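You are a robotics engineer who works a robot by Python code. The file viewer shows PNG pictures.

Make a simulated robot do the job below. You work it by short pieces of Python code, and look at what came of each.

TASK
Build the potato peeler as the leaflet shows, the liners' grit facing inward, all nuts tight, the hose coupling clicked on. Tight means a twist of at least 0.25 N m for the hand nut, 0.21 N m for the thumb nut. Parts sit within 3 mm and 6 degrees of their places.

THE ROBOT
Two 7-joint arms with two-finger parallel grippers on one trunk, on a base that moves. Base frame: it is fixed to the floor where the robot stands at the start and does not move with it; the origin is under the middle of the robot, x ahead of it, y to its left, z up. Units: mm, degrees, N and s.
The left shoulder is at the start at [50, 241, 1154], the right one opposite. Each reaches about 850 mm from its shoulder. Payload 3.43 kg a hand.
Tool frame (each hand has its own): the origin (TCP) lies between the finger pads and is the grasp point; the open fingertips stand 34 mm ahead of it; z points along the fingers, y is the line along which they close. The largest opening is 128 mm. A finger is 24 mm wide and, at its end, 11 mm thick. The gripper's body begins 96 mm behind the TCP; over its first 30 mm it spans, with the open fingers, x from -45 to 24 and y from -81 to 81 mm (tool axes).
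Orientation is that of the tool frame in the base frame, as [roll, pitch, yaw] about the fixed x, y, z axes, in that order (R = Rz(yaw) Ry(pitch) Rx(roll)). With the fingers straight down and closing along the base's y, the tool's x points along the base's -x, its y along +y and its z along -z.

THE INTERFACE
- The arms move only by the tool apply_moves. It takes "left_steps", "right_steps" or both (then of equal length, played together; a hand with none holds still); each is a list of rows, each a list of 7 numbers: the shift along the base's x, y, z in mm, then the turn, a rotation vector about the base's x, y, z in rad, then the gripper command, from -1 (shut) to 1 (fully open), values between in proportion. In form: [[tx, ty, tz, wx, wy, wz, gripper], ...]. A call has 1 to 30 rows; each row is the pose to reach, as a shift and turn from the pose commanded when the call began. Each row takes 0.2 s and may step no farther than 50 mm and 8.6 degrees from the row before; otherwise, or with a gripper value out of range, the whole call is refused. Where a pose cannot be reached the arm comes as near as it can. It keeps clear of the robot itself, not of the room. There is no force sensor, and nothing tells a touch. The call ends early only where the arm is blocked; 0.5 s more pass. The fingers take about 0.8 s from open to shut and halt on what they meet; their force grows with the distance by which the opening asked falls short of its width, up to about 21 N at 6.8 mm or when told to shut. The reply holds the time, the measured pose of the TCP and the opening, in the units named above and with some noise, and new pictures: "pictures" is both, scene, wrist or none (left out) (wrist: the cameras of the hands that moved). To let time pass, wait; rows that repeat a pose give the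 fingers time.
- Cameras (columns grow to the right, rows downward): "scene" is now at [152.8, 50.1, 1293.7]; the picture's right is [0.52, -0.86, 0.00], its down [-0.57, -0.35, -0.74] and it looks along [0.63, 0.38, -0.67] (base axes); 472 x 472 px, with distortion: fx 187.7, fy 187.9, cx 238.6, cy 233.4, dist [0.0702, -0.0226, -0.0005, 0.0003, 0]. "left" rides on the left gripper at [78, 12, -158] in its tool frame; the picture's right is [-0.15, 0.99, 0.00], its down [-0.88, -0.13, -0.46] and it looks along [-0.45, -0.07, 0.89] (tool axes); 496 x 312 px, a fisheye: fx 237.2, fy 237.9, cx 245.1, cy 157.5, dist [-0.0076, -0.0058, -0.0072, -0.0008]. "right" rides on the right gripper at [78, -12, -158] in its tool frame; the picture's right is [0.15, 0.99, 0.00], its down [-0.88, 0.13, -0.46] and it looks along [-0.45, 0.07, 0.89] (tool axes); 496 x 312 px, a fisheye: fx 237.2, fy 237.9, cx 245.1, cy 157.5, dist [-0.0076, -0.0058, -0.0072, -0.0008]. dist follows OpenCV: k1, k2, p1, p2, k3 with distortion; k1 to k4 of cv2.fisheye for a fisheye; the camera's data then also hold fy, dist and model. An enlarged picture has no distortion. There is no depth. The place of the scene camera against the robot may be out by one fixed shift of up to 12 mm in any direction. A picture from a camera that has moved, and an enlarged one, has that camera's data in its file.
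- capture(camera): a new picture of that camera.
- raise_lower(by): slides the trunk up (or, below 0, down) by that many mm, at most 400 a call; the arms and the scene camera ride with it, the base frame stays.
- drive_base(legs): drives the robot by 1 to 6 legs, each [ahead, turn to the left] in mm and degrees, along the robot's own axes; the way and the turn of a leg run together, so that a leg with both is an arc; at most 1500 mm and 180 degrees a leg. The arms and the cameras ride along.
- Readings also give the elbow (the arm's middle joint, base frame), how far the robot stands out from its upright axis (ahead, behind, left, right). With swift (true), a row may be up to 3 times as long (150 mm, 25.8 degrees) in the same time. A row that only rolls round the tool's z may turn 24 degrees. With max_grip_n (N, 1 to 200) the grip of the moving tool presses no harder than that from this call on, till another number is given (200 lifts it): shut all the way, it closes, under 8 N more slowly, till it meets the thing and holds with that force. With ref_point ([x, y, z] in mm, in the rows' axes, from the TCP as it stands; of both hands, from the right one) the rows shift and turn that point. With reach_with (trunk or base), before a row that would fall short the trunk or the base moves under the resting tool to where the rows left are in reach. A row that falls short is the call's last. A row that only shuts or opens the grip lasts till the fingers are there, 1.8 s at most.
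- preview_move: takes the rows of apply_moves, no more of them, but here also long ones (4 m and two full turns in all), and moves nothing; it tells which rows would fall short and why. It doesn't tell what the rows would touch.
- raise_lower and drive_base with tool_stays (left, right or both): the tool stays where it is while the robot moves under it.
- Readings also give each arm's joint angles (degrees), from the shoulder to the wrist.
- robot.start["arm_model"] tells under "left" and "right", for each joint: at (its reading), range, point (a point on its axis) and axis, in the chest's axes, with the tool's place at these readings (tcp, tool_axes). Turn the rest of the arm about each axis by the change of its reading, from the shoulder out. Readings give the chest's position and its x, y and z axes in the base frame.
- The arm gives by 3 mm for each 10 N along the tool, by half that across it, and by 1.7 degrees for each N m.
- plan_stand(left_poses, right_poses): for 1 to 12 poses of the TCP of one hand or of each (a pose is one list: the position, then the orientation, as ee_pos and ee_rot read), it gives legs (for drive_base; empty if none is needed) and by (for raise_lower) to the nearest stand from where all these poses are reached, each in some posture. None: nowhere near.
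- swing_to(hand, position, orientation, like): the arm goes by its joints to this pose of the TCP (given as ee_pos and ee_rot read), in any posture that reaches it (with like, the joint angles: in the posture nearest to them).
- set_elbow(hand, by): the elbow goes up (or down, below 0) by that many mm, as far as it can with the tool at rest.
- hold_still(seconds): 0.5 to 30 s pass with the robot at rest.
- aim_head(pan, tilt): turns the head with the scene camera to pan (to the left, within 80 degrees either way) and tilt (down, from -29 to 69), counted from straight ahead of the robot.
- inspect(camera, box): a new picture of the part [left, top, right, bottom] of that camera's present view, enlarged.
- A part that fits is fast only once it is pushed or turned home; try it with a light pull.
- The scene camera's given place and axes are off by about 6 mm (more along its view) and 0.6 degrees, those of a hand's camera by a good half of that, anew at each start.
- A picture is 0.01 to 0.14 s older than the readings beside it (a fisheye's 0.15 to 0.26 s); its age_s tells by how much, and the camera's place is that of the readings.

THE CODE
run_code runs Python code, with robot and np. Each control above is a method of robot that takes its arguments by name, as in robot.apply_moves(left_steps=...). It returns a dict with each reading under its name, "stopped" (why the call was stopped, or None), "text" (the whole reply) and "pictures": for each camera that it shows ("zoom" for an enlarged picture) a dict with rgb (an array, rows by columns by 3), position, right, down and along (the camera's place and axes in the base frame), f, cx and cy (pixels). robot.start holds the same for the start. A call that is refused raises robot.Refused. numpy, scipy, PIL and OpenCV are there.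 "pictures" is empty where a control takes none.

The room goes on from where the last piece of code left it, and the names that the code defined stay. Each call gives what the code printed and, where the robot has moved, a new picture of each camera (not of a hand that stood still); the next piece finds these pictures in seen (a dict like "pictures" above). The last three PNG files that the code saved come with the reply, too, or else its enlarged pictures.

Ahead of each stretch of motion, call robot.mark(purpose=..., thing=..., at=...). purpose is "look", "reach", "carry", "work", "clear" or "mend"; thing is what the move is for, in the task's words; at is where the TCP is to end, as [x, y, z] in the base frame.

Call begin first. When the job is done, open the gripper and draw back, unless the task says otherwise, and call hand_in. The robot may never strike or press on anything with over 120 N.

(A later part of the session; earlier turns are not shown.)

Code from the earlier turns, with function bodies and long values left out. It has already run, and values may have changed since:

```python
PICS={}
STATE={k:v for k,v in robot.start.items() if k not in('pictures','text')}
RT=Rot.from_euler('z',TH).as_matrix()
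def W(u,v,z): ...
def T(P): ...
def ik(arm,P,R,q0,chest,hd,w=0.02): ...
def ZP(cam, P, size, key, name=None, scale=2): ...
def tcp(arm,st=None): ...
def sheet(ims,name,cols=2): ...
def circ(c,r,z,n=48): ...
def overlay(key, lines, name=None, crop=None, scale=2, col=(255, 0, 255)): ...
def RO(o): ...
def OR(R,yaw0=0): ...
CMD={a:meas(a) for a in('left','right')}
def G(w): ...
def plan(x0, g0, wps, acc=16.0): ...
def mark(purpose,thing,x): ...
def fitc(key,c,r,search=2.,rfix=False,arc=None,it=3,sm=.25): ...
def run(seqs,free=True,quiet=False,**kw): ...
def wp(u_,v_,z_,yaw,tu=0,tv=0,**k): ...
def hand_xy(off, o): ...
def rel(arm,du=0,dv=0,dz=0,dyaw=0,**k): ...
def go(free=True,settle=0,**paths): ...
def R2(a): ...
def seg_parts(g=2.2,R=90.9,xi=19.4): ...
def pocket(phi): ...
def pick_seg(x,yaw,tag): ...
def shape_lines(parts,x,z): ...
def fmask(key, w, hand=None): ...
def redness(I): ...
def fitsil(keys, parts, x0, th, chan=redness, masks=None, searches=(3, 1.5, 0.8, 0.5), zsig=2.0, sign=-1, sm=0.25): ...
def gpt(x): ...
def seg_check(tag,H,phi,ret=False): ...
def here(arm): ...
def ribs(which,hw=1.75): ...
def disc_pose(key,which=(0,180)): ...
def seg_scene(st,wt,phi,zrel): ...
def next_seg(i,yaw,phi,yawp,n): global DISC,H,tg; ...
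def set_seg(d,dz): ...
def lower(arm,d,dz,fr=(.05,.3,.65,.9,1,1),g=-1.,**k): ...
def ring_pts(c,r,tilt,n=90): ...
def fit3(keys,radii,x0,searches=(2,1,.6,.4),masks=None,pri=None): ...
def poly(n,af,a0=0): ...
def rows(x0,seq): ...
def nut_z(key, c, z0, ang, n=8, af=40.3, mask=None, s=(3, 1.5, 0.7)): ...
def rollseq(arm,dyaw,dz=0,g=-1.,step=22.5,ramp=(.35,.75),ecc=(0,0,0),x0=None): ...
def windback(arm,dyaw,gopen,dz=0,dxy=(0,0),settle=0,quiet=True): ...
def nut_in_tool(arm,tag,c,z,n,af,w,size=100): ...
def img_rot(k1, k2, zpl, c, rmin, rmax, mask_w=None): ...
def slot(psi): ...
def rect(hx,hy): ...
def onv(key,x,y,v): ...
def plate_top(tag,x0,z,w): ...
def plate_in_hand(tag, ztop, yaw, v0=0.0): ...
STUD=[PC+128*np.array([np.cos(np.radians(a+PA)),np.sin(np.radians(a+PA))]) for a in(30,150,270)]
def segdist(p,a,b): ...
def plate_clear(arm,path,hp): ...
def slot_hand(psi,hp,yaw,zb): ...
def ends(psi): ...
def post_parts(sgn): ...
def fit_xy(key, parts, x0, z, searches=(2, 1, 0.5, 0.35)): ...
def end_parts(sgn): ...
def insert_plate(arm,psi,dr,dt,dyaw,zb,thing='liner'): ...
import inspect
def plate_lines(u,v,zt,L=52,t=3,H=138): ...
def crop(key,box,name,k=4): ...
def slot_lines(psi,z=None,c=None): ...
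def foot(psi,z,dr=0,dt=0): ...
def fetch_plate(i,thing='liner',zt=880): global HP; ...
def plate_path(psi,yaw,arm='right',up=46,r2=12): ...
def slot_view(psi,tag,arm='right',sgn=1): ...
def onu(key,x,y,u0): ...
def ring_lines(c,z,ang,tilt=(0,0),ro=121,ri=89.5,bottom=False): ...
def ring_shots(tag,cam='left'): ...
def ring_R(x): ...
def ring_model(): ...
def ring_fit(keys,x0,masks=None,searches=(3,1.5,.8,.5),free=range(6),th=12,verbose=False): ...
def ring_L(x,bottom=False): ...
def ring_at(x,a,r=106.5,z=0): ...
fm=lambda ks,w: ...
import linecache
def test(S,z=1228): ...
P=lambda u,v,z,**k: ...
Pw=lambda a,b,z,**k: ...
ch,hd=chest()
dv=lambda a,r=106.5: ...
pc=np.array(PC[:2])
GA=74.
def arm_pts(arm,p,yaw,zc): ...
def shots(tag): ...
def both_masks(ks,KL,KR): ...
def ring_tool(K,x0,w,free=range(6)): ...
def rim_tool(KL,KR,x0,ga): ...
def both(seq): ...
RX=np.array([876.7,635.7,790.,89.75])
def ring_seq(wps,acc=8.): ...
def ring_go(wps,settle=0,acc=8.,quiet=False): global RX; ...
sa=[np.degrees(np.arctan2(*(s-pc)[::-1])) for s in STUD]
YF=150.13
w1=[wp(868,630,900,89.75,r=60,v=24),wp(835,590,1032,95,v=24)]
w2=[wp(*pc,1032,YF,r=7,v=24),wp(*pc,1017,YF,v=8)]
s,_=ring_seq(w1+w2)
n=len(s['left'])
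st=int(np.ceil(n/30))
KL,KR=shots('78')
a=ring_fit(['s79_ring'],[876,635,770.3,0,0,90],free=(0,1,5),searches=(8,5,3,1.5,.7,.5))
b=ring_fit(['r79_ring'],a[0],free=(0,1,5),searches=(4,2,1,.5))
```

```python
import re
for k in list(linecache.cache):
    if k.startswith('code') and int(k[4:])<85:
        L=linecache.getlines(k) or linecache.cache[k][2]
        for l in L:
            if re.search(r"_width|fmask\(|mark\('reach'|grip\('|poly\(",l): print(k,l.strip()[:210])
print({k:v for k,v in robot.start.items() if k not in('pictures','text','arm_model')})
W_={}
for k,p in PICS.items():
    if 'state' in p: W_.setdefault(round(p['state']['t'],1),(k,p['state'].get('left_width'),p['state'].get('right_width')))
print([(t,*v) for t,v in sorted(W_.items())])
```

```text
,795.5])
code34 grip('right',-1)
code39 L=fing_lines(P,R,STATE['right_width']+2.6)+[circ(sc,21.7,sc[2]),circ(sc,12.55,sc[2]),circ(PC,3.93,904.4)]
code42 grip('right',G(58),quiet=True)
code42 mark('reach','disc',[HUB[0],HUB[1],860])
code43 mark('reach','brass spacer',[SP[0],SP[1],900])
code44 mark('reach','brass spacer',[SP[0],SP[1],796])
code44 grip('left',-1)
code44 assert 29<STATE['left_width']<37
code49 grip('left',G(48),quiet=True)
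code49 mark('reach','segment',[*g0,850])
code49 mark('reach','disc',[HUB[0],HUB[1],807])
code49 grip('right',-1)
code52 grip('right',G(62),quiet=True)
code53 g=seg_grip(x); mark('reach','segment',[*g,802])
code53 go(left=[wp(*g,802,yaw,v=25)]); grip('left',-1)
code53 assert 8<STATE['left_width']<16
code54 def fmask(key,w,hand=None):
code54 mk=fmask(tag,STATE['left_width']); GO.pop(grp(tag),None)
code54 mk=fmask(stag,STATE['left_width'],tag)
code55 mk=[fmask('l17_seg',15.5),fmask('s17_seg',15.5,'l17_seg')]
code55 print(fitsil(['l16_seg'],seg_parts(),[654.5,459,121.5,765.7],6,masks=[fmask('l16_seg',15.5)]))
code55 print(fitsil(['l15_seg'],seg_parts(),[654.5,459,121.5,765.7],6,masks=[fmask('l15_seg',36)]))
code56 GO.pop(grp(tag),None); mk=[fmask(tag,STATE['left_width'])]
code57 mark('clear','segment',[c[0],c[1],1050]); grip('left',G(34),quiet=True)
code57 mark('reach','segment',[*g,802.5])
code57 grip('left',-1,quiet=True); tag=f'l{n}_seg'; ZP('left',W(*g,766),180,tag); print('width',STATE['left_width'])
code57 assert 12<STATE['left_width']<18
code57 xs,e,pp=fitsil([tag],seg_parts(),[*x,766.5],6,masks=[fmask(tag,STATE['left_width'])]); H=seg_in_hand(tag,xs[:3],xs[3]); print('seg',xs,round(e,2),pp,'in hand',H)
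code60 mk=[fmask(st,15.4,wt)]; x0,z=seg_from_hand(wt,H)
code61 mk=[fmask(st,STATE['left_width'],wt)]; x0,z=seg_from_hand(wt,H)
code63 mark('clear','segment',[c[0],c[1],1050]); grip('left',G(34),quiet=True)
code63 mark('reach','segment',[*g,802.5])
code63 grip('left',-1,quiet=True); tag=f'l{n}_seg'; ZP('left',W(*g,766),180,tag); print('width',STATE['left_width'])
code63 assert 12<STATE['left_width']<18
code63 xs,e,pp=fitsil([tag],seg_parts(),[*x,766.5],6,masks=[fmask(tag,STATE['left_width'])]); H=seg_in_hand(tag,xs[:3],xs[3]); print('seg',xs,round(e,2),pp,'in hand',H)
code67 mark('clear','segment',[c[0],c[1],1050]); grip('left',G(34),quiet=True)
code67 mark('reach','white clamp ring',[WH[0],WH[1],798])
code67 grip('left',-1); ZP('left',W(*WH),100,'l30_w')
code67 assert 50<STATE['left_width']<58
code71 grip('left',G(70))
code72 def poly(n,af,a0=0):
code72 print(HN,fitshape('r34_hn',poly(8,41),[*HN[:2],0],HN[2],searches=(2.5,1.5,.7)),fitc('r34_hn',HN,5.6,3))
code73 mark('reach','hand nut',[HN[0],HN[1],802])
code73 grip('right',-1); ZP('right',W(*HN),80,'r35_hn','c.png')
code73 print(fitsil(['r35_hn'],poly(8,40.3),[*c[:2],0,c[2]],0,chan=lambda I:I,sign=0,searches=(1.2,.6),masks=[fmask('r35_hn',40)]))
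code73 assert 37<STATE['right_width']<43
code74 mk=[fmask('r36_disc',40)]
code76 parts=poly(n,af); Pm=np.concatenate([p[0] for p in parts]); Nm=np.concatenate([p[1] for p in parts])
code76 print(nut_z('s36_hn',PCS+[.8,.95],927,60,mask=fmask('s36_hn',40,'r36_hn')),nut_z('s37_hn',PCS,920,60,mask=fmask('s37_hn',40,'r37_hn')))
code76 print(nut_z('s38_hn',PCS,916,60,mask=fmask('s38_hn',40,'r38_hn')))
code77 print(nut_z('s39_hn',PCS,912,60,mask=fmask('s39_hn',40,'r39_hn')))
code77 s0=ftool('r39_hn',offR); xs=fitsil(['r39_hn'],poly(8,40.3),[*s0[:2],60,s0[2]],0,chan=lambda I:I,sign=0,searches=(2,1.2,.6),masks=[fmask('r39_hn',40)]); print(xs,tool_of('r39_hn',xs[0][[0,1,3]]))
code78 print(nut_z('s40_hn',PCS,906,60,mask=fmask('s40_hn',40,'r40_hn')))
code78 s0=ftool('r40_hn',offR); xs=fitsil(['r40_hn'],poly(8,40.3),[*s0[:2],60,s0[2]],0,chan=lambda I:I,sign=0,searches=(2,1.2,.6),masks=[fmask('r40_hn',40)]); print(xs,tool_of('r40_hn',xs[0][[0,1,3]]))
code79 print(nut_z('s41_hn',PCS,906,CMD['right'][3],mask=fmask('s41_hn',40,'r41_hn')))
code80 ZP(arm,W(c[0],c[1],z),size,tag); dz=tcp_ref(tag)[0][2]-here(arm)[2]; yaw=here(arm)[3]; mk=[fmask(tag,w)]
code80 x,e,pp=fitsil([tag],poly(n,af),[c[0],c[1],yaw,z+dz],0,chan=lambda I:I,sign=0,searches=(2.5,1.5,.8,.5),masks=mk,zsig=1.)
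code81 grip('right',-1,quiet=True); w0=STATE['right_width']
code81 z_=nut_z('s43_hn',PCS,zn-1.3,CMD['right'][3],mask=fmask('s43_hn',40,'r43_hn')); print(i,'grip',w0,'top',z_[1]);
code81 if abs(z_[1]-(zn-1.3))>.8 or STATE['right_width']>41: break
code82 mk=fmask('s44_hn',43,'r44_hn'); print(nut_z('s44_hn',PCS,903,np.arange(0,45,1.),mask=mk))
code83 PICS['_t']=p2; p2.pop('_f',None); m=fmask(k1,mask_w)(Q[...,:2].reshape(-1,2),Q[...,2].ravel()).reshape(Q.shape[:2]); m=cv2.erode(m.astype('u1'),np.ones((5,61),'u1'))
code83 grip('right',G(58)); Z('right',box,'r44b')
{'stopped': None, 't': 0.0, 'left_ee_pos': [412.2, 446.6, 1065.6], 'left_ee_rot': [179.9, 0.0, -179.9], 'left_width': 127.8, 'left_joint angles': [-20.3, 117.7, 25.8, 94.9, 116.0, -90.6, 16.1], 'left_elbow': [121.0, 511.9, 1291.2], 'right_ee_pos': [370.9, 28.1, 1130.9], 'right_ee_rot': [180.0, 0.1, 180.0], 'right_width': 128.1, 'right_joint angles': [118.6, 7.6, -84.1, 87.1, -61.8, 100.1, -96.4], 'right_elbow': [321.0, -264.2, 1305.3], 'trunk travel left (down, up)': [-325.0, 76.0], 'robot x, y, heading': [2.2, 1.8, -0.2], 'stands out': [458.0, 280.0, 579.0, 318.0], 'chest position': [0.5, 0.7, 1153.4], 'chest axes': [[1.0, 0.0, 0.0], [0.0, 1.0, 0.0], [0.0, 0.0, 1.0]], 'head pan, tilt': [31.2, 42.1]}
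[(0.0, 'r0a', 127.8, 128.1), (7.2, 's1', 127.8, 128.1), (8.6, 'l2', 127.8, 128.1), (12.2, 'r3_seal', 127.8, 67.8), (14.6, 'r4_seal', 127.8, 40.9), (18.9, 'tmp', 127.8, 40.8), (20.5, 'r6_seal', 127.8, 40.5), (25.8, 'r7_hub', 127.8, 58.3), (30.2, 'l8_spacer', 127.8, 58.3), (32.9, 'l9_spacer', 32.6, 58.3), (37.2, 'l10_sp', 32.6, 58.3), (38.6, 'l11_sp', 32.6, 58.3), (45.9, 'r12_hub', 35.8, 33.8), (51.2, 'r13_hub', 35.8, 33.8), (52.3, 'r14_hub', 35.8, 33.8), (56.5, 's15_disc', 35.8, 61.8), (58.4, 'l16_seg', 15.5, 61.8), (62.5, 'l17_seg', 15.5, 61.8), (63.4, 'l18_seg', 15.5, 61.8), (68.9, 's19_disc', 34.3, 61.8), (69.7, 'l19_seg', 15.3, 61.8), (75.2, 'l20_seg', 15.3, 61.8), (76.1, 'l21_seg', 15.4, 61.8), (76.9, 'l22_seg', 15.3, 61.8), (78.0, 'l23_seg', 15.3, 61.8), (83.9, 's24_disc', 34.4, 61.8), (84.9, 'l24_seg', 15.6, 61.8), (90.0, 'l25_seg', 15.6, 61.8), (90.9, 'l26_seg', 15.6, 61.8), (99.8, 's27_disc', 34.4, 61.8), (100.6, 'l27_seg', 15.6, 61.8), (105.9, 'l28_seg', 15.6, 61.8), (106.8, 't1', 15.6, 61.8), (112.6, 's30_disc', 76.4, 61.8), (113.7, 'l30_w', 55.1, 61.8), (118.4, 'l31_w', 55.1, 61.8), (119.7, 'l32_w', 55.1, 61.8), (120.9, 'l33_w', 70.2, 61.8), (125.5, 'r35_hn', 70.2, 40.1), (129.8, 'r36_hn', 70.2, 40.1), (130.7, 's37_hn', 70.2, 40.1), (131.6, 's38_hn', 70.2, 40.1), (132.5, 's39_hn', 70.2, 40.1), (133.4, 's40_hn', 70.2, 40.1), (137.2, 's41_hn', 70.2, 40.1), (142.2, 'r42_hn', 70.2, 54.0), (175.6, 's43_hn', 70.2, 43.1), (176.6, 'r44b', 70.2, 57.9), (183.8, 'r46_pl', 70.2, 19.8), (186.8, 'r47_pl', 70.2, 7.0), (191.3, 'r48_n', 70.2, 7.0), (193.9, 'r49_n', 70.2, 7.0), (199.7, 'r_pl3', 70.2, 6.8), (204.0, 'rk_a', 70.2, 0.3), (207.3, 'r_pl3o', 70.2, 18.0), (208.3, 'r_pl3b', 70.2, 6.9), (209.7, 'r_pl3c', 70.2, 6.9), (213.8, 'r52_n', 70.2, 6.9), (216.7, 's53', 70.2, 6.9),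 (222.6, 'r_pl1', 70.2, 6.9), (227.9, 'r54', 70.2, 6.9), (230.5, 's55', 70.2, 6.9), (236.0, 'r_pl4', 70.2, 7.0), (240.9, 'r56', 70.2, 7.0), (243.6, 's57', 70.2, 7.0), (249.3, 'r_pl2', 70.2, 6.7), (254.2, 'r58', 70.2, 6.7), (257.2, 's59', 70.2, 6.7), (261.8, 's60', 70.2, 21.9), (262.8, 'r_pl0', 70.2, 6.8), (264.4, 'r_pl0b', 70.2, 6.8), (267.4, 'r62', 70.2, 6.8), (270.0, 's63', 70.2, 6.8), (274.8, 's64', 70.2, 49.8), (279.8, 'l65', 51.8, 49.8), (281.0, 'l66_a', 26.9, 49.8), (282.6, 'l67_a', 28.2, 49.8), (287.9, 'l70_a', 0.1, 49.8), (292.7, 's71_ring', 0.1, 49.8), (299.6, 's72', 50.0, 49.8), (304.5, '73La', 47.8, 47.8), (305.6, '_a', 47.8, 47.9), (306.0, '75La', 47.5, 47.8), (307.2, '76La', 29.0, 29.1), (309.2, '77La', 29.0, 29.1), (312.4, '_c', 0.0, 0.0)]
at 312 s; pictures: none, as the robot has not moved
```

```python
for k in('s41_hn','r42_hn','s43_hn','r44b','s45_rack'):
    s=PICS[k]['state']; print(k,s['t'],s['right_ee_rot'],s['right_width'],s['right_joint angles'],s['right_ee_pos'])
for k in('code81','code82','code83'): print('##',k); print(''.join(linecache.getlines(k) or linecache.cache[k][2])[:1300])
P,R=tcp('right'); ZP('scene',P+R@[0,0,18],26,'_a'); ZP('left',P+R@[0,0,18],40,'_b'); P,R=tcp('left'); ZP('scene',P+R@[0,0,18],26,'_c'); ZP('right',P+R@[0,0,18],40,'_d')
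sheet([overlay(k,[],scale=1) for k in('_a','_b','_c','_d')],'a.png')
cM,rM,e=fitc('l70_nM',[894,490,773.6],14.2,search=3); print(cM,rM)
sheet([overlay('l70_nM',[circ(cM,14.5,773.6),circ(cM,14.5,761.6),circ(cM,14.5,758.4)]),overlay('l66_a',[circ([893.8,490],14.5,773.6),circ([893.8,490],14.5,761.6),circ([893.8,490],14.5,758.4)],scale=6,crop=(2200,100,2976,1100))],'b.png')
```

```text
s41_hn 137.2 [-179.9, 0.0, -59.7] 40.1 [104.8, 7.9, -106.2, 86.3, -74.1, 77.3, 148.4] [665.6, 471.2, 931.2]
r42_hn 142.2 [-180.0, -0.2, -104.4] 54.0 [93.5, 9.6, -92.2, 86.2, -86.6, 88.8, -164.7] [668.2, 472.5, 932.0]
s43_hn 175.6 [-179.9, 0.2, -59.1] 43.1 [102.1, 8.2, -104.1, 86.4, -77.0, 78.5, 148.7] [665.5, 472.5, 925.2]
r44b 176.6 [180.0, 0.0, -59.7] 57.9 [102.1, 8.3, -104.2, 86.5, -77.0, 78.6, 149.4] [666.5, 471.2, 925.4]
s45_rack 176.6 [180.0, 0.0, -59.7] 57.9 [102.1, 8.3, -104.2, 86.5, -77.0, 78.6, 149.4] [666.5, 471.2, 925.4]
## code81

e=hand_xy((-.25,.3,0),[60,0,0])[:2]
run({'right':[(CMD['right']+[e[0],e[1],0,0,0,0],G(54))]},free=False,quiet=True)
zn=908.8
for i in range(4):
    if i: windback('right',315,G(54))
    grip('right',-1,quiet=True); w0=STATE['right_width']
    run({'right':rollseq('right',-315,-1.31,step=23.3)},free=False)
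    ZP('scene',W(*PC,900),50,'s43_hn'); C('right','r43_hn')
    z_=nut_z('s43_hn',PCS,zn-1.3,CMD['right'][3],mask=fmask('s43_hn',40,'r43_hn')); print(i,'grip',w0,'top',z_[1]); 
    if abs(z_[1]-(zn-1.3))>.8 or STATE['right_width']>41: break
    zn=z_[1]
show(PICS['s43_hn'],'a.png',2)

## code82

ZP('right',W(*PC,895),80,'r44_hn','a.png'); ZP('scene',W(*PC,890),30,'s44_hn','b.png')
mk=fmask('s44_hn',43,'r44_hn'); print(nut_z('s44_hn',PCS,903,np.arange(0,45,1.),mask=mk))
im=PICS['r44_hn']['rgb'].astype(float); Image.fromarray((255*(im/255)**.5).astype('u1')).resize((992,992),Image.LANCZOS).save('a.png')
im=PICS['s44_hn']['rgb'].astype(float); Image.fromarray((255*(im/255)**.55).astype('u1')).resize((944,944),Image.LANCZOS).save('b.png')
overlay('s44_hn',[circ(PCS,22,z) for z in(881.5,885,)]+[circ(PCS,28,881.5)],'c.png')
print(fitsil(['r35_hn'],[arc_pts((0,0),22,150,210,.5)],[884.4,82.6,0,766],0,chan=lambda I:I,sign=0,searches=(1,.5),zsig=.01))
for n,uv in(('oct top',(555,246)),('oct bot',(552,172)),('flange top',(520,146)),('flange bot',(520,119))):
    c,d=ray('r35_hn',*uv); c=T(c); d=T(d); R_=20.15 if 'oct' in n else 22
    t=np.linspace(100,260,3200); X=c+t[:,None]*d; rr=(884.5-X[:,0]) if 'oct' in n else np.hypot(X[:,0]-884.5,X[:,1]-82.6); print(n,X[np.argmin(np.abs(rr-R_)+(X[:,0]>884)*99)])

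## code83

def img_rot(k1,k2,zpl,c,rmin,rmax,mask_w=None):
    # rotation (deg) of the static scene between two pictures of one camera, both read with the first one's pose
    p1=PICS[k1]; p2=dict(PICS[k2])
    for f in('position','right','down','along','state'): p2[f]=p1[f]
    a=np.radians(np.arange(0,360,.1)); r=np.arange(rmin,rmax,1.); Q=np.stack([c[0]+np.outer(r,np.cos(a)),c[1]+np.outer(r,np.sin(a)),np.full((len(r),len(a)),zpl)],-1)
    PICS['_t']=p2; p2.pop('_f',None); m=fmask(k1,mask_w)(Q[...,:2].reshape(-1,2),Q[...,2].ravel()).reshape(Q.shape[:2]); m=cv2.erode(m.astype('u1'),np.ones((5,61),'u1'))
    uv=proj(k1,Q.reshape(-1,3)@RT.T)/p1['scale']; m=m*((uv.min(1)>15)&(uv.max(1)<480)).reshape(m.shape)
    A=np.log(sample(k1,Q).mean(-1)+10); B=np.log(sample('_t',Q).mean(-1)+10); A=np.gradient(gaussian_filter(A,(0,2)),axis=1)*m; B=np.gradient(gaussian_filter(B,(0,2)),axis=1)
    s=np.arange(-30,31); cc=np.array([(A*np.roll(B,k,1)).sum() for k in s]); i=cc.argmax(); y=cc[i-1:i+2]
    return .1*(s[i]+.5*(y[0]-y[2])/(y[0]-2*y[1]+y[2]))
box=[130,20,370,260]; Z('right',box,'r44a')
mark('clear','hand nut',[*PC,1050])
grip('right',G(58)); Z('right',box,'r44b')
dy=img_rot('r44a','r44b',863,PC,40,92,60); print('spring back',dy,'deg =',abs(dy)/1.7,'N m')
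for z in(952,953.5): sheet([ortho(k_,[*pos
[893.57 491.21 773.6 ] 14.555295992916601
at 312 s; pictures: a.png, b.png
```

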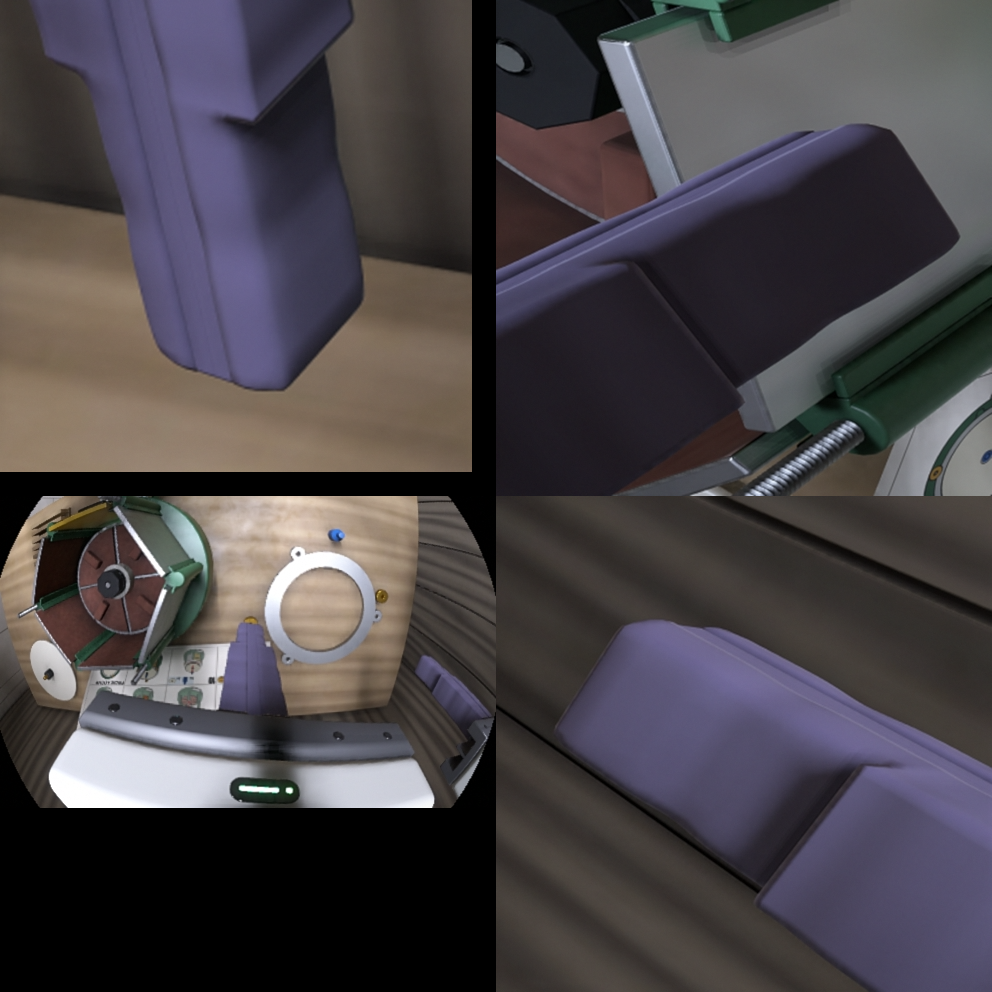

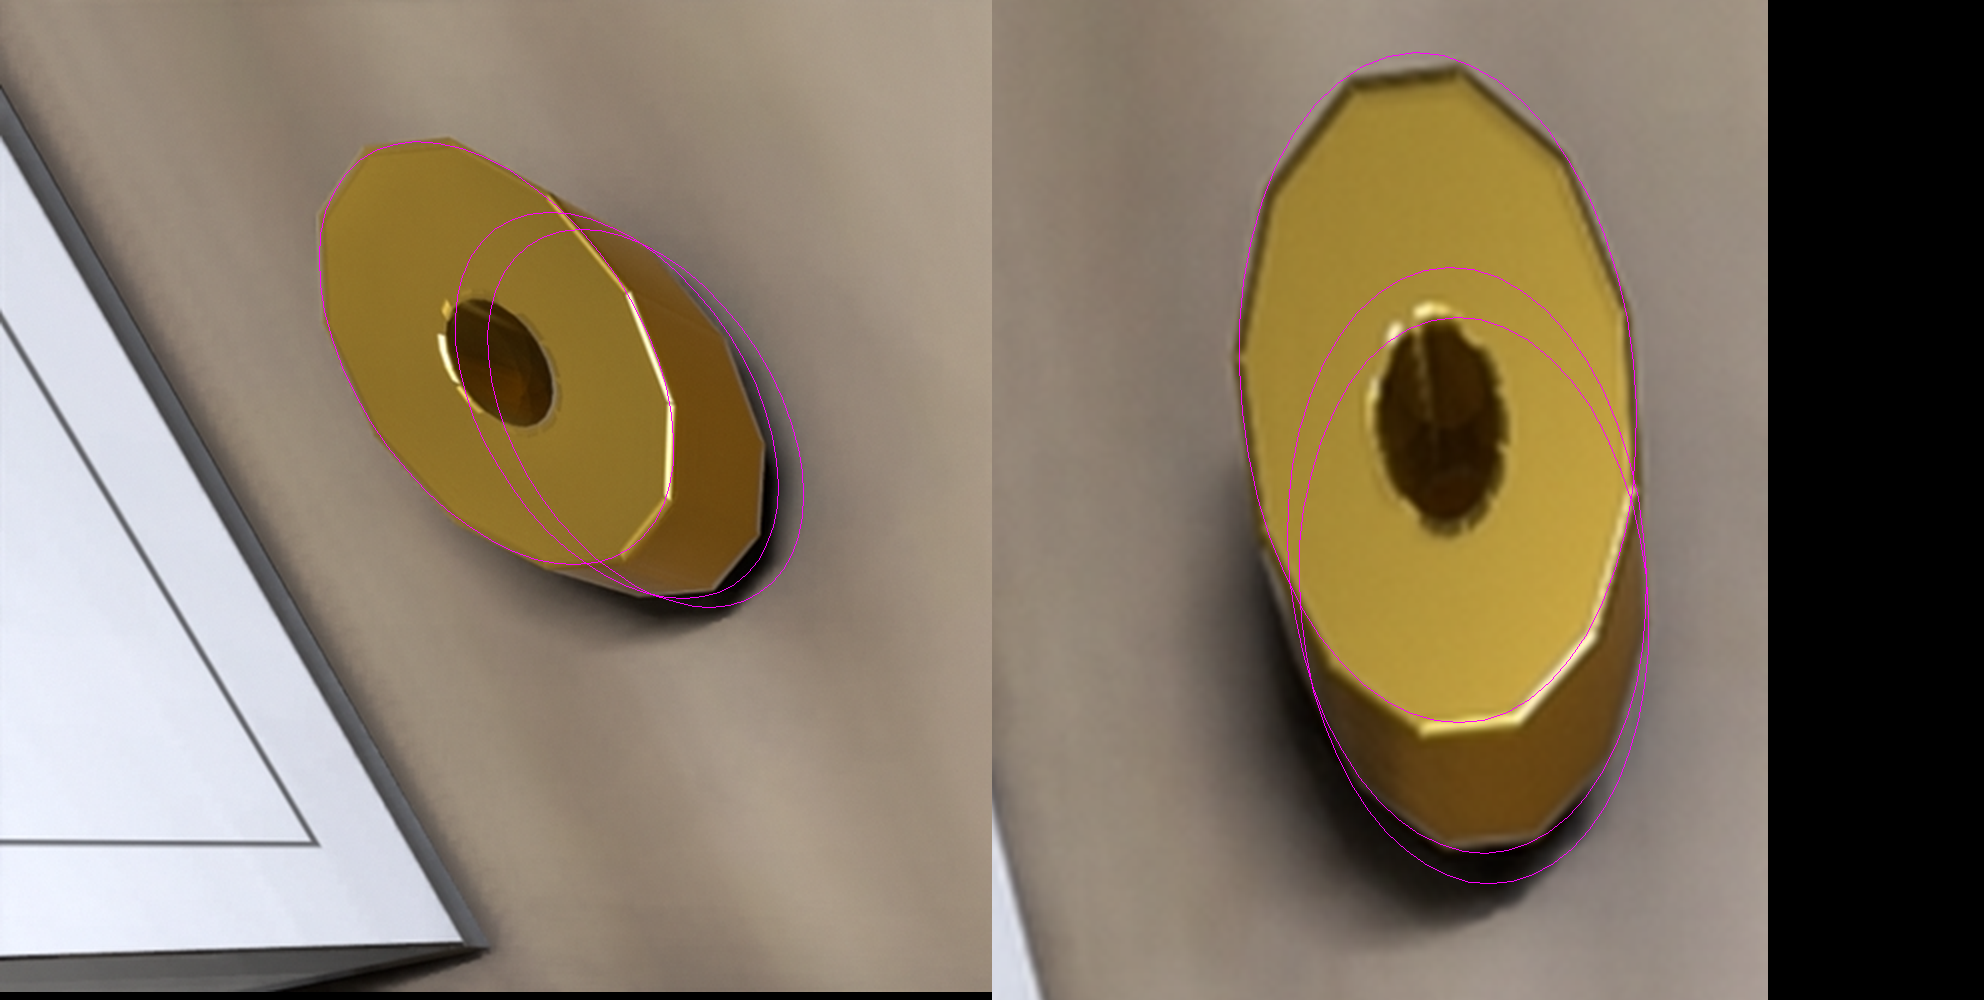

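```python
for n in('SP','WH','HN','HUB','sc','SEAL'):
    print(n,globals().get(n))
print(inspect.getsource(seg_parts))
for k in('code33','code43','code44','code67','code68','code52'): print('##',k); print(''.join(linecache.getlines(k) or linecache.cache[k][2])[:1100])
for k in('r4_seal','l9_spacer','l16_seg','l19_seg','l24_seg','l27_seg','l30_w','r35_hn','r12_hub'):
    s=PICS[k]['state']; a=PICS[k]['cam']; print(k,s[a+'_ee_pos'][2],s[a+'_width'])
sheet([overlay(k,[],scale=1) for k in('r4_seal','l9_spacer','l16_seg','l30_w','l66_b','76La')],'a.png',3)
```

```text
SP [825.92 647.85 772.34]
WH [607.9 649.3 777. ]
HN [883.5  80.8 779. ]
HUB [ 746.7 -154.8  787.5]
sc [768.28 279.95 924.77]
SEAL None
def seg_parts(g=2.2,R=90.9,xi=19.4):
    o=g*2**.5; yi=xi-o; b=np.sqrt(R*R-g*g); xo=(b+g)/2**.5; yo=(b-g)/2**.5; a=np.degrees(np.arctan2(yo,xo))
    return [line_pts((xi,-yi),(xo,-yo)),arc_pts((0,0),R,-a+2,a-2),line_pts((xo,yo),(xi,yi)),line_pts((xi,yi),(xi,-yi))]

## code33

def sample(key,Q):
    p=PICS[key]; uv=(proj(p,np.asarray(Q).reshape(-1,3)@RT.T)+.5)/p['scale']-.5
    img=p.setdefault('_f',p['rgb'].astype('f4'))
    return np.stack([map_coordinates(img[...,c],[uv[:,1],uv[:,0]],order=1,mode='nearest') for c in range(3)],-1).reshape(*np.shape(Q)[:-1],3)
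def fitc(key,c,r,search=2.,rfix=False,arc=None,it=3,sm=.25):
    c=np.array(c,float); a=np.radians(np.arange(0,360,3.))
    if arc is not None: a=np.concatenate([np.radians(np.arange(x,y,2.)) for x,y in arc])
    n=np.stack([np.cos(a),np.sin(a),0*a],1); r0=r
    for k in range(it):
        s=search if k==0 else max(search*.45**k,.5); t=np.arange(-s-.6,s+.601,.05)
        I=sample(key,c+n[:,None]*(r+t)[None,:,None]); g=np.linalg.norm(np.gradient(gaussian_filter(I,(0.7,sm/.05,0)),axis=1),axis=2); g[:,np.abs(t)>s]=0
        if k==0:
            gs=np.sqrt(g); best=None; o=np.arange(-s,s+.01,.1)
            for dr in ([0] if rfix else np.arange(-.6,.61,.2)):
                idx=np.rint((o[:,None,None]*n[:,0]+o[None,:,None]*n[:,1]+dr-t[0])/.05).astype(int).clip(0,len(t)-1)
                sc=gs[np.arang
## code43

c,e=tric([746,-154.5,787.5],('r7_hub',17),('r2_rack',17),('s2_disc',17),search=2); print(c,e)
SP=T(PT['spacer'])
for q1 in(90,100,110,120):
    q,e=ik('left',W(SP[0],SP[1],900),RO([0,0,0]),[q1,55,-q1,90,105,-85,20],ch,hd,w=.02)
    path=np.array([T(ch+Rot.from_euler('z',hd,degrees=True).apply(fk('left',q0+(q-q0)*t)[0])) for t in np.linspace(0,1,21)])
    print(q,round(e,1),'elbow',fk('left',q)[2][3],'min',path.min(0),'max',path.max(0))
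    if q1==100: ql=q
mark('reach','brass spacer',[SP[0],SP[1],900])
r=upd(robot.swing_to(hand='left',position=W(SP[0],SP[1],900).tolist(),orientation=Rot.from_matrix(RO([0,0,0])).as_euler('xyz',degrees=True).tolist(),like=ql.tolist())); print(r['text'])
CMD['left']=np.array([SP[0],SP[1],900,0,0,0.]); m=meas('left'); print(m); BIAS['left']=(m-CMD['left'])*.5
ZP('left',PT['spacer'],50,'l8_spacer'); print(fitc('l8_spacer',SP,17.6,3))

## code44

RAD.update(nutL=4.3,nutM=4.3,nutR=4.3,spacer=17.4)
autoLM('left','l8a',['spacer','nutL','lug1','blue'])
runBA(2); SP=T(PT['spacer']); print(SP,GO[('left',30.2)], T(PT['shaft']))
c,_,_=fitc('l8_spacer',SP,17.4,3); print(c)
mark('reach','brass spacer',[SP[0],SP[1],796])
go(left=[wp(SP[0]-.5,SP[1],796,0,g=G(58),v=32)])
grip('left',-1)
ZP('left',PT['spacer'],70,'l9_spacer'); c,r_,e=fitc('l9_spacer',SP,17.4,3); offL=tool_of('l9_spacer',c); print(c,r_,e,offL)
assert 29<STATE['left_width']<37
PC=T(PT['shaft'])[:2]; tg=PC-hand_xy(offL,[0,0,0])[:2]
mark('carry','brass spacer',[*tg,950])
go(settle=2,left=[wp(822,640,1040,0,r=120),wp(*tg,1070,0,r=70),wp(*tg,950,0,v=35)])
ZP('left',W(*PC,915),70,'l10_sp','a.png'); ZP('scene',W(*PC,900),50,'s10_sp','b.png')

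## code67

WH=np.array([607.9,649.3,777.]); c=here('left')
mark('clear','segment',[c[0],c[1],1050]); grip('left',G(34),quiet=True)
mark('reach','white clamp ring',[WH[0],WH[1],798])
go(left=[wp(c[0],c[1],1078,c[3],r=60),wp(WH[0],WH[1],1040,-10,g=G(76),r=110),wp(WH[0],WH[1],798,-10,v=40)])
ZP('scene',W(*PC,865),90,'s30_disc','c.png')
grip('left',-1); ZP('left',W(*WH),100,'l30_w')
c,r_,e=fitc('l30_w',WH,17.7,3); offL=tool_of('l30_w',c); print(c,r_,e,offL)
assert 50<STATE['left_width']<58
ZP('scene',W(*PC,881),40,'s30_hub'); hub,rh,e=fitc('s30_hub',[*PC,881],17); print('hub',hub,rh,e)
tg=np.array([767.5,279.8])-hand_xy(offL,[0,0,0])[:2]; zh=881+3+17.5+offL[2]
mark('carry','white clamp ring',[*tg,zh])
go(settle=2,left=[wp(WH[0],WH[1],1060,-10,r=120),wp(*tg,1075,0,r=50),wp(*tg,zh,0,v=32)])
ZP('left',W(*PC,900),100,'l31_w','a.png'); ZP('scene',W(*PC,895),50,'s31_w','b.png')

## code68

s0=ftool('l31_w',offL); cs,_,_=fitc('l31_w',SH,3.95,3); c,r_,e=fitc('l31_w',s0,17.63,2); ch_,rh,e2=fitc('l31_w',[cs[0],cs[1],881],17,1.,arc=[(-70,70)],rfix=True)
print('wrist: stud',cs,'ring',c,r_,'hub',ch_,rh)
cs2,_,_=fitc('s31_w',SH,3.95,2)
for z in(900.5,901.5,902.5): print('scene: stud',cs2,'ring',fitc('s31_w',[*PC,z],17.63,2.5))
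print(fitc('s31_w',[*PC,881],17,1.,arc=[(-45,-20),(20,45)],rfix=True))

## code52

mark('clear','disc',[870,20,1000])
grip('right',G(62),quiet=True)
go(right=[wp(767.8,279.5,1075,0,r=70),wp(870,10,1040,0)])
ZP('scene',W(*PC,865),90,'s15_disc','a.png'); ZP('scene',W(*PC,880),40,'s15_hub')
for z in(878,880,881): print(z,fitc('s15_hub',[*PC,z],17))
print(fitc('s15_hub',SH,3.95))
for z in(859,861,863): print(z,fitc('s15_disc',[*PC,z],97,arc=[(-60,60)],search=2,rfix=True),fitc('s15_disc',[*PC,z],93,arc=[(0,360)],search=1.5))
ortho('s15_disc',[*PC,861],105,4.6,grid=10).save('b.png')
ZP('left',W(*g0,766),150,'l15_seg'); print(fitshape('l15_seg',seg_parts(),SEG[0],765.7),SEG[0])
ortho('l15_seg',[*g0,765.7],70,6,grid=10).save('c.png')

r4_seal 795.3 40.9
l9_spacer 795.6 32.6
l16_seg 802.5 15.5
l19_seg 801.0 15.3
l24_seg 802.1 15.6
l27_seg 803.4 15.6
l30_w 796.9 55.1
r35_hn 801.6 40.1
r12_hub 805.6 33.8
at 312 s; pictures: a.png
```

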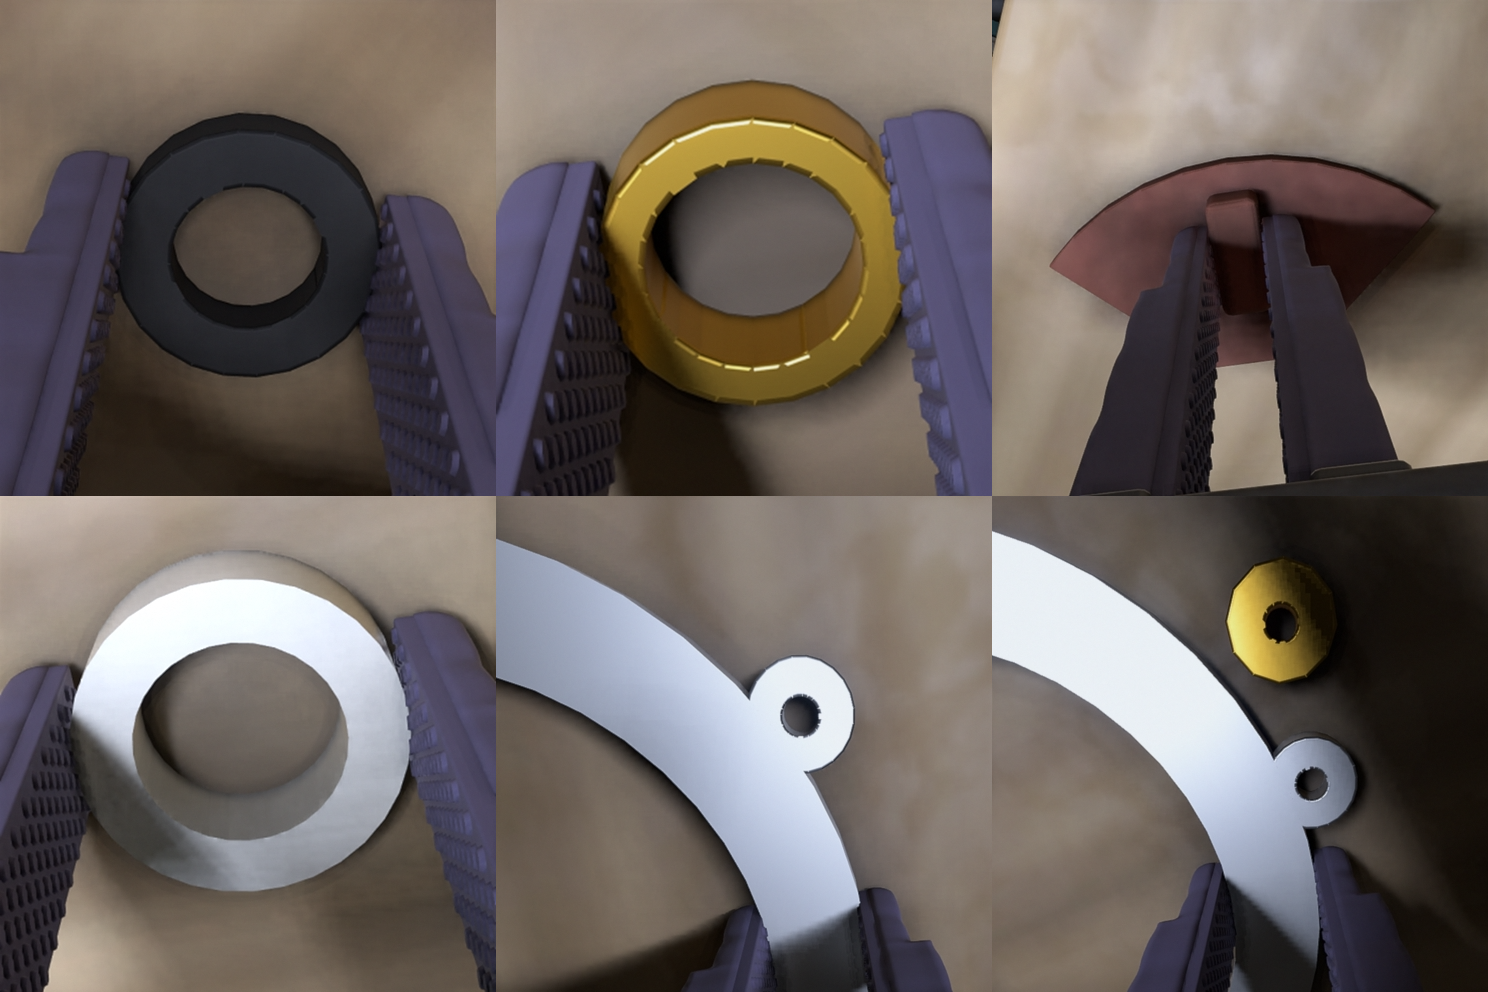

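```python
def x6(x): return np.array([x[0],x[1],x[2],x[4],x[5],x[3]])   # planner order -> ring order
def rigid(xa,xb,c):
    Ra,Rb=ring_R(x6(xa)),ring_R(x6(xb)); dR=Rb@Ra.T; p=xb[:3]+dR@(c[:3]-xa[:3]); return np.r_[p,OR(RT@dR@RT.T@RO(c[3:]),c[3]+xb[3]-xa[3])]
def ring_seq(wps,acc=4.,v0=True):
    s=plan(RX,-1,wps,acc=acc); return {a:[(rigid(RX,x,CMD[a]),-1) for x,g in s] for a in CMD},[x for x,g in s]
def ring_go(wps,settle=0,acc=4.,quiet=False):
    global RX
    s,xs=ring_seq(wps,acc); r=run({a:q+[q[-1]]*settle for a,q in s.items()},False,quiet=quiet); RX=xs[-1].copy(); return r
def ring_clear(xs):
    w={}
    for x in xs:
        zb=x[2]-12-758.3; pts=[(x[:2],121)]+[(x[:2]+dv(x[3]+120*k,128),13.3) for k in range(3)]
        ul=938.4+.53*max(zb-2,0)
        for n,f in(('leaflet',lambda p:np.hypot(max(ul-p[0],0),max(p[1]-531,0))),('coupling',lambda p:np.linalg.norm(p-[714.5,658.2])-11.3),('base',lambda p:np.linalg.norm(p-pc)-151),('nutL',lambda p:np.linalg.norm(p-[833,774])-14.6+(99 if zb>16 else 0)),('nutM',lambda p:np.linalg.norm(p-[893.8,490.5])-14.6+(99 if zb>16 else 0))):
            w[n]=round(min(w.get(n,999),min(f(p)-r for p,r in pts)),1)
    return w
wA=[wp(870.5,640,788.8,86,r=3,v=5),wp(846,614,788.8,98,r=15,v=6),wp(828.5,578.5,788.8,112,v=6)]
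xs=[x for x,g in plan([870.5,640,770.3,86,0,0],-1,wA,acc=2.5)]; print(len(xs),ring_clear(xs))
for arm,p,yaw in(('left',[*(np.array([870.5,640])+dv(71)),794],-19),('right',[*(np.array([870.5,640])+dv(251)),794],-19),('left',[*(np.array([828.5,578.5])+dv(97)),800],7),('right',[*(np.array([828.5,578.5])+dv(277)),810],7),('left',[*(np.array([828.5,578.5])+dv(36)),794],-54),('right',[*(np.array([828.5,578.5])+dv(216)),794],-54),('left',[*(pc+dv(74)),1030],-16),('right',[*(pc+dv(254)),1030],-16)):
    q,e=ik(arm,W(*p),RO(np.array([yaw,0,0.])),STATE[arm+'_joint angles'],np.r_[ch[:2],1151],hd); print(arm,np.round(p),np.round(q),round(e,1))
R0=np.array([870.3,639.7]); GA=71.; gl=R0+dv(GA,106.2); gr=R0+dv(GA+180,106.2); yw=GA-90
mark('mend','top ring',[*gr,794])
go(left=[wp(*gl,930,yw,g=G(46),r=60),wp(*gl,826,yw)],right=[wp(*gr,930,yw,g=G(46),r=60),wp(*gr,826,yw)],settle=1)
KL,KR=shots('80'); x0=np.array([*R0,770.3,0,0,86])
for a,K in(('left',KL),('right',KR)): print(a,ring_tool(K,x0,46,free=(0,1,2,5)))
print('elbow',T(np.array(STATE['right_elbow'])))
```

```text
30 {'leaflet': np.float64(6.4), 'coupling': np.float64(5.2), 'base': np.float64(32.8), 'nutL': np.float64(3.5), 'nutM': np.float64(15.7)}
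left [905. 741. 794.] [ 80.  20. -95.  32.  92. -77. -23.] 0.0
right [836. 539. 794.] [  80.  -18. -102.   38.  -89.   77.  -87.] 0.0
left [816. 684. 800.] [ 82.  40. -98.  79.  86. -76.  31.] 0.0
right [841. 473. 810.] [  84.   -1. -101.   64.  -91.   77. -105.] 0.0
left [915. 641. 794.] [ 80.  16. -97.  45.  90. -77. -42.] 0.0
right [742. 516. 794.] [  82.   -9. -103.   71.  -94.   76.  -28.] 0.0
left [ 797.  382. 1030.] [105.   7. -88.  84. 105. -95.  46.] 0.0
right [ 738.  177. 1030.] [108.  58. -83. 131. -68. 100. -71.] 0.0
t=314.7 left n=10 at [904.56 740.47 826.23 -18.82  -0.06   0.05] err [-0.31  0.36  0.23  0.18 -0.06  0.05] w 45.5 q [83, 22, -96, 37, 93, -80, -20] chest z 1151.4
t=314.7 right n=10 at [833.86 539.25 826.03 -18.66   0.    -0.14] err [-1.87 -0.04  0.03  0.34  0.   -0.14] w 46.0 q [84, -16, -102, 43, -87, 79, -85] chest z 1151.4
left (array([870.28, 640.04, 770.54,   0.  ,   0.  ,  85.66]), array([   0.43, -106.53,   55.97]), 0.086)
right (array([869.19, 639.46, 771.98,   0.  ,   0.  ,  86.09]), array([ -1.04, 105.9 ,  54.56]), 0.059)
elbow [ 744.65  256.39 1114.3 ]
at 315 s; pictures: scene, right, left, 1188_zoom.png, 1189_zoom.png, 1190_zoom.png
```

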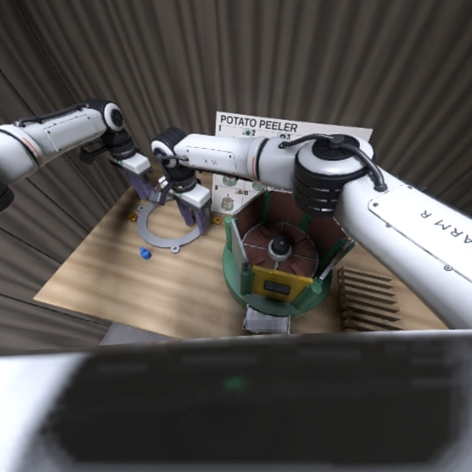

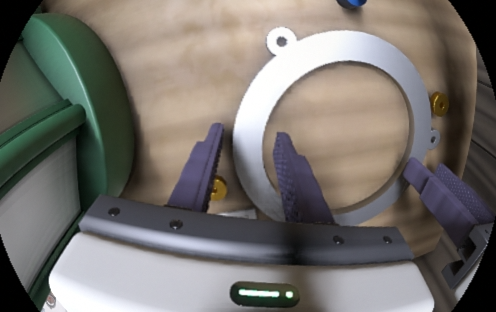

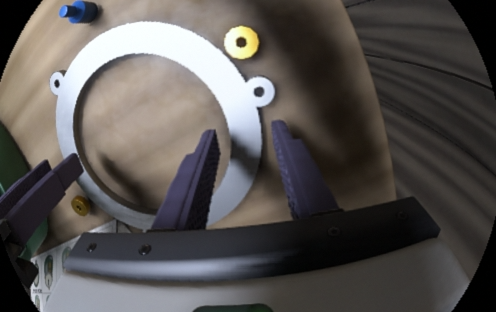

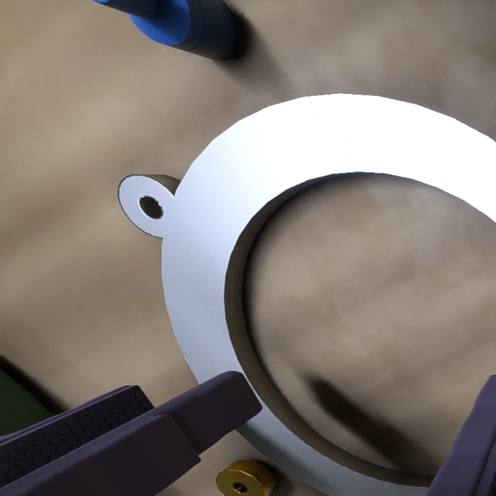

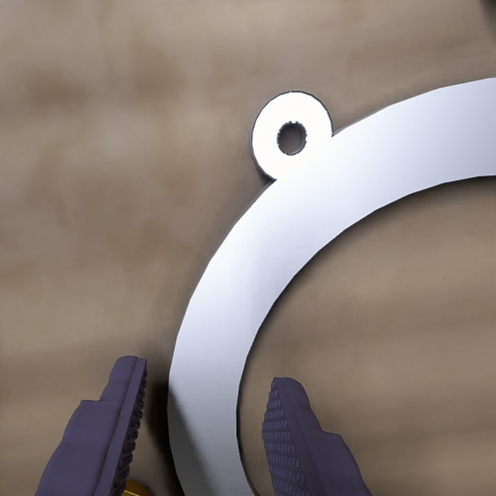

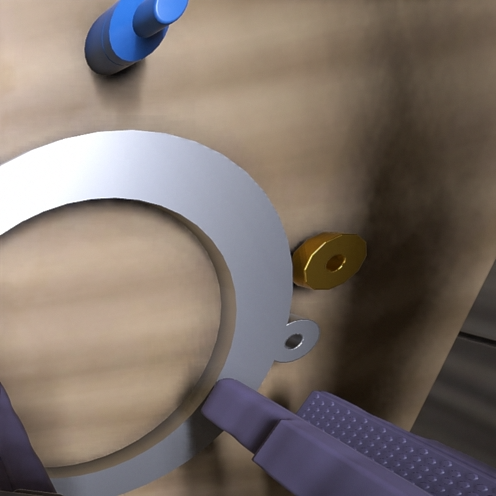

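```python
D={'left':hand_xy([.2,-.4,34.9],[yw,0,0]),'right':hand_xy([-.4,-.1,34.7],[yw,0,0])}
go(free=False,settle=1,**{a:[rel(a,D[a][0],D[a][1],-26,r=4,v=16),rel(a,*D[a],v=8)] for a in D})
run({a:[(CMD[a].copy(),-1)] for a in D},False)
print(STATE['left_width'],STATE['right_width'])
pre={a:794.0-here(a)[2] for a in D}; print(pre)
assert min(STATE['left_width'],STATE['right_width'])>28.4
zs=[0,.06,.18,.35,.55,.75,.9,.98,1,1]
both({a:[(CMD[a]+[0,0,pre[a]+1+18.5*f,0,0,0],-1) for f in zs] for a in D})
KL,KR=shots('81'); X81=rim_tool(KL,KR,x0+[0,0,18.5,0,0,0],GA-86)
```

```text
t=315.8 left n=5 at [904.81 741.08 793.96 -18.72  -0.     0.04] err [0.41 1.1  2.74 0.19 0.03 0.02] w 45.5 q [80, 20, -95, 32, 92, -77, -22] chest z 1150.8
t=315.8 right n=5 at [835.91 538.81 794.93 -18.68   0.06  -0.17] err [ 0.77 -0.23  3.62  0.15  0.06 -0.1 ] w 45.9 q [80, -18, -103, 39, -88, 76, -87] chest z 1150.8
t=316.8 left n=1 at [904.76 740.4  794.4  -18.29  -0.02  -0.03] err [ 0.36  0.42  3.18  0.62  0.01 -0.05] w 28.6 q [80, 20, -95, 33, 92, -77, -22] chest z 1150.6
t=316.8 right n=1 at [835.18 539.18 794.9  -18.13   0.19  -0.17] err [ 0.04  0.14  3.59  0.7   0.18 -0.1 ] w 28.6 q [80, -18, -103, 39, -88, 76, -88] chest z 1150.6
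28.6 28.6
{'left': np.float64(2.7859940517362247), 'right': np.float64(2.68310815796292)}
t=318.9 left n=10 at [904.26 739.07 812.54 -18.19  -0.12  -0.07] err [-0.14 -0.91 -0.96  0.72 -0.09 -0.1 ] w 28.3 q [81, 22, -95, 37, 92, -79, -20] chest z 1150.7
t=318.9 right n=10 at [834.07 538.42 812.24 -18.15   0.15   0.02] err [-1.07 -0.63 -1.26  0.68  0.15  0.09] w 28.2 q [83, -16, -102, 43, -87, 78, -86] chest z 1150.7
left ring [869.26 639.06 789.45   0.31   0.21  85.15] rim in tool [-1.    0.55 23.12] tilt in tool x,y [-0.41 -0.3 ] 0.051 330
right ring [871.16 638.14 789.88  -0.1    0.3   84.86] rim in tool [ 0.81 -0.83 22.83] tilt in tool x,y [-0.23  0.26] 0.069 328
at 319 s; pictures: scene, right, left, 1202_zoom.png, 1203_zoom.png, 1204_zoom.png
```

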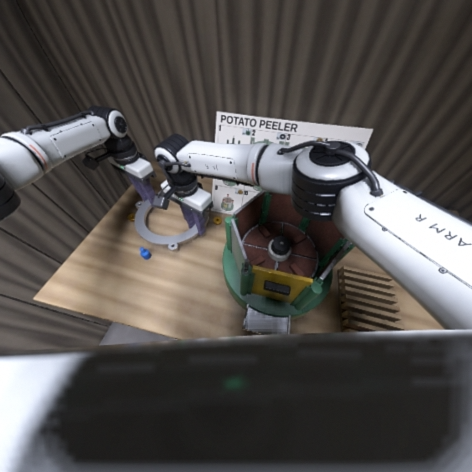

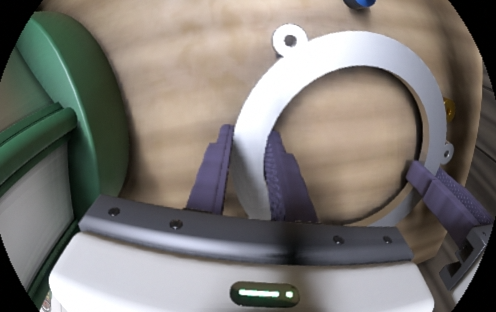

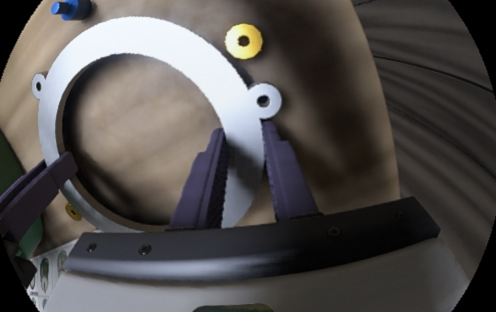

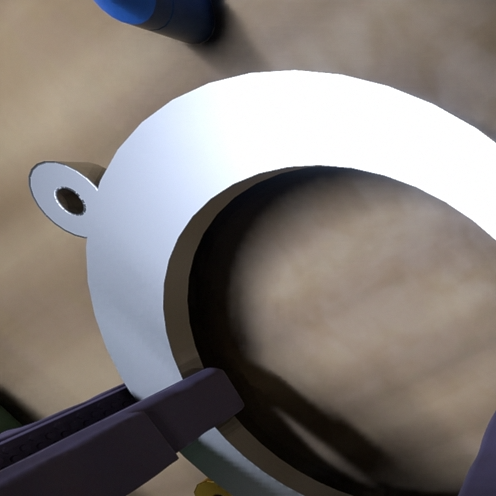

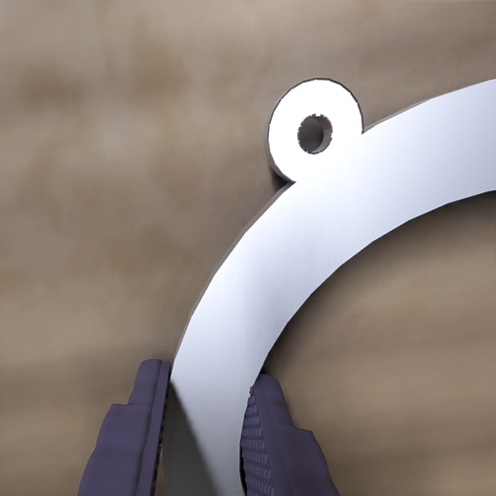

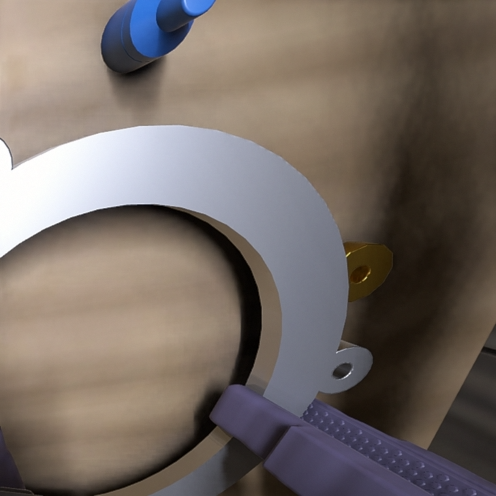

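```python
RX=np.array([870.2,638.6,789.3,85.1,0,0])
wA=[wp(846.5,614,789.3,97,r=15,v=6.5),wp(828.5,578.5,789.3,111.5,v=6.5)]
s,xs=ring_seq(wA,2.5); print(len(xs),ring_clear(xs)); 
mark('mend','top ring',s['right'][-1][0][:3])
ring_go(wA,settle=1,acc=2.5)
KL,KR=shots('82'); X82=rim_tool(KL,KR,x6(RX),GA-86)
ZP('scene',W(828,578,780),125,'s82_ring'); overlay('s82_ring',ring_L(X82['right'])+[circ([893.8,490.5],14.5,773.5)],'a.png')
```

```text
24 {'leaflet': np.float64(6.5), 'coupling': np.float64(5.4), 'base': np.float64(32.8), 'nutL': np.float64(99.2), 'nutM': np.float64(73.0)}
t=324.0 left n=25 at [814.71 684.71 812.4    8.07   0.09  -0.12] err [ 1.16  0.04 -1.1   0.58  0.22 -0.16] w 28.3 q [84, 41, -99, 81, 87, -76, 32] chest z 1148.9
t=324.0 right n=25 at [839.88 474.34 812.31   8.09   0.08   0.19] err [-0.94 -0.11 -1.19  0.52  0.05  0.34] w 28.2 q [84, -1, -102, 65, -90, 77, -105] chest z 1148.9
left ring [827.69 580.52 788.47   0.28   0.38 111.29] rim in tool [-1.15  0.54 23.35] tilt in tool x,y [-0.51 -0.18] 0.049 321
right ring [827.15 579.51 789.84  -0.04   0.27 111.22] rim in tool [ 0.84 -0.81 22.76] tilt in tool x,y [-0.11  0.12] 0.055 315
at 324 s; pictures: scene, right, left, a.png
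```

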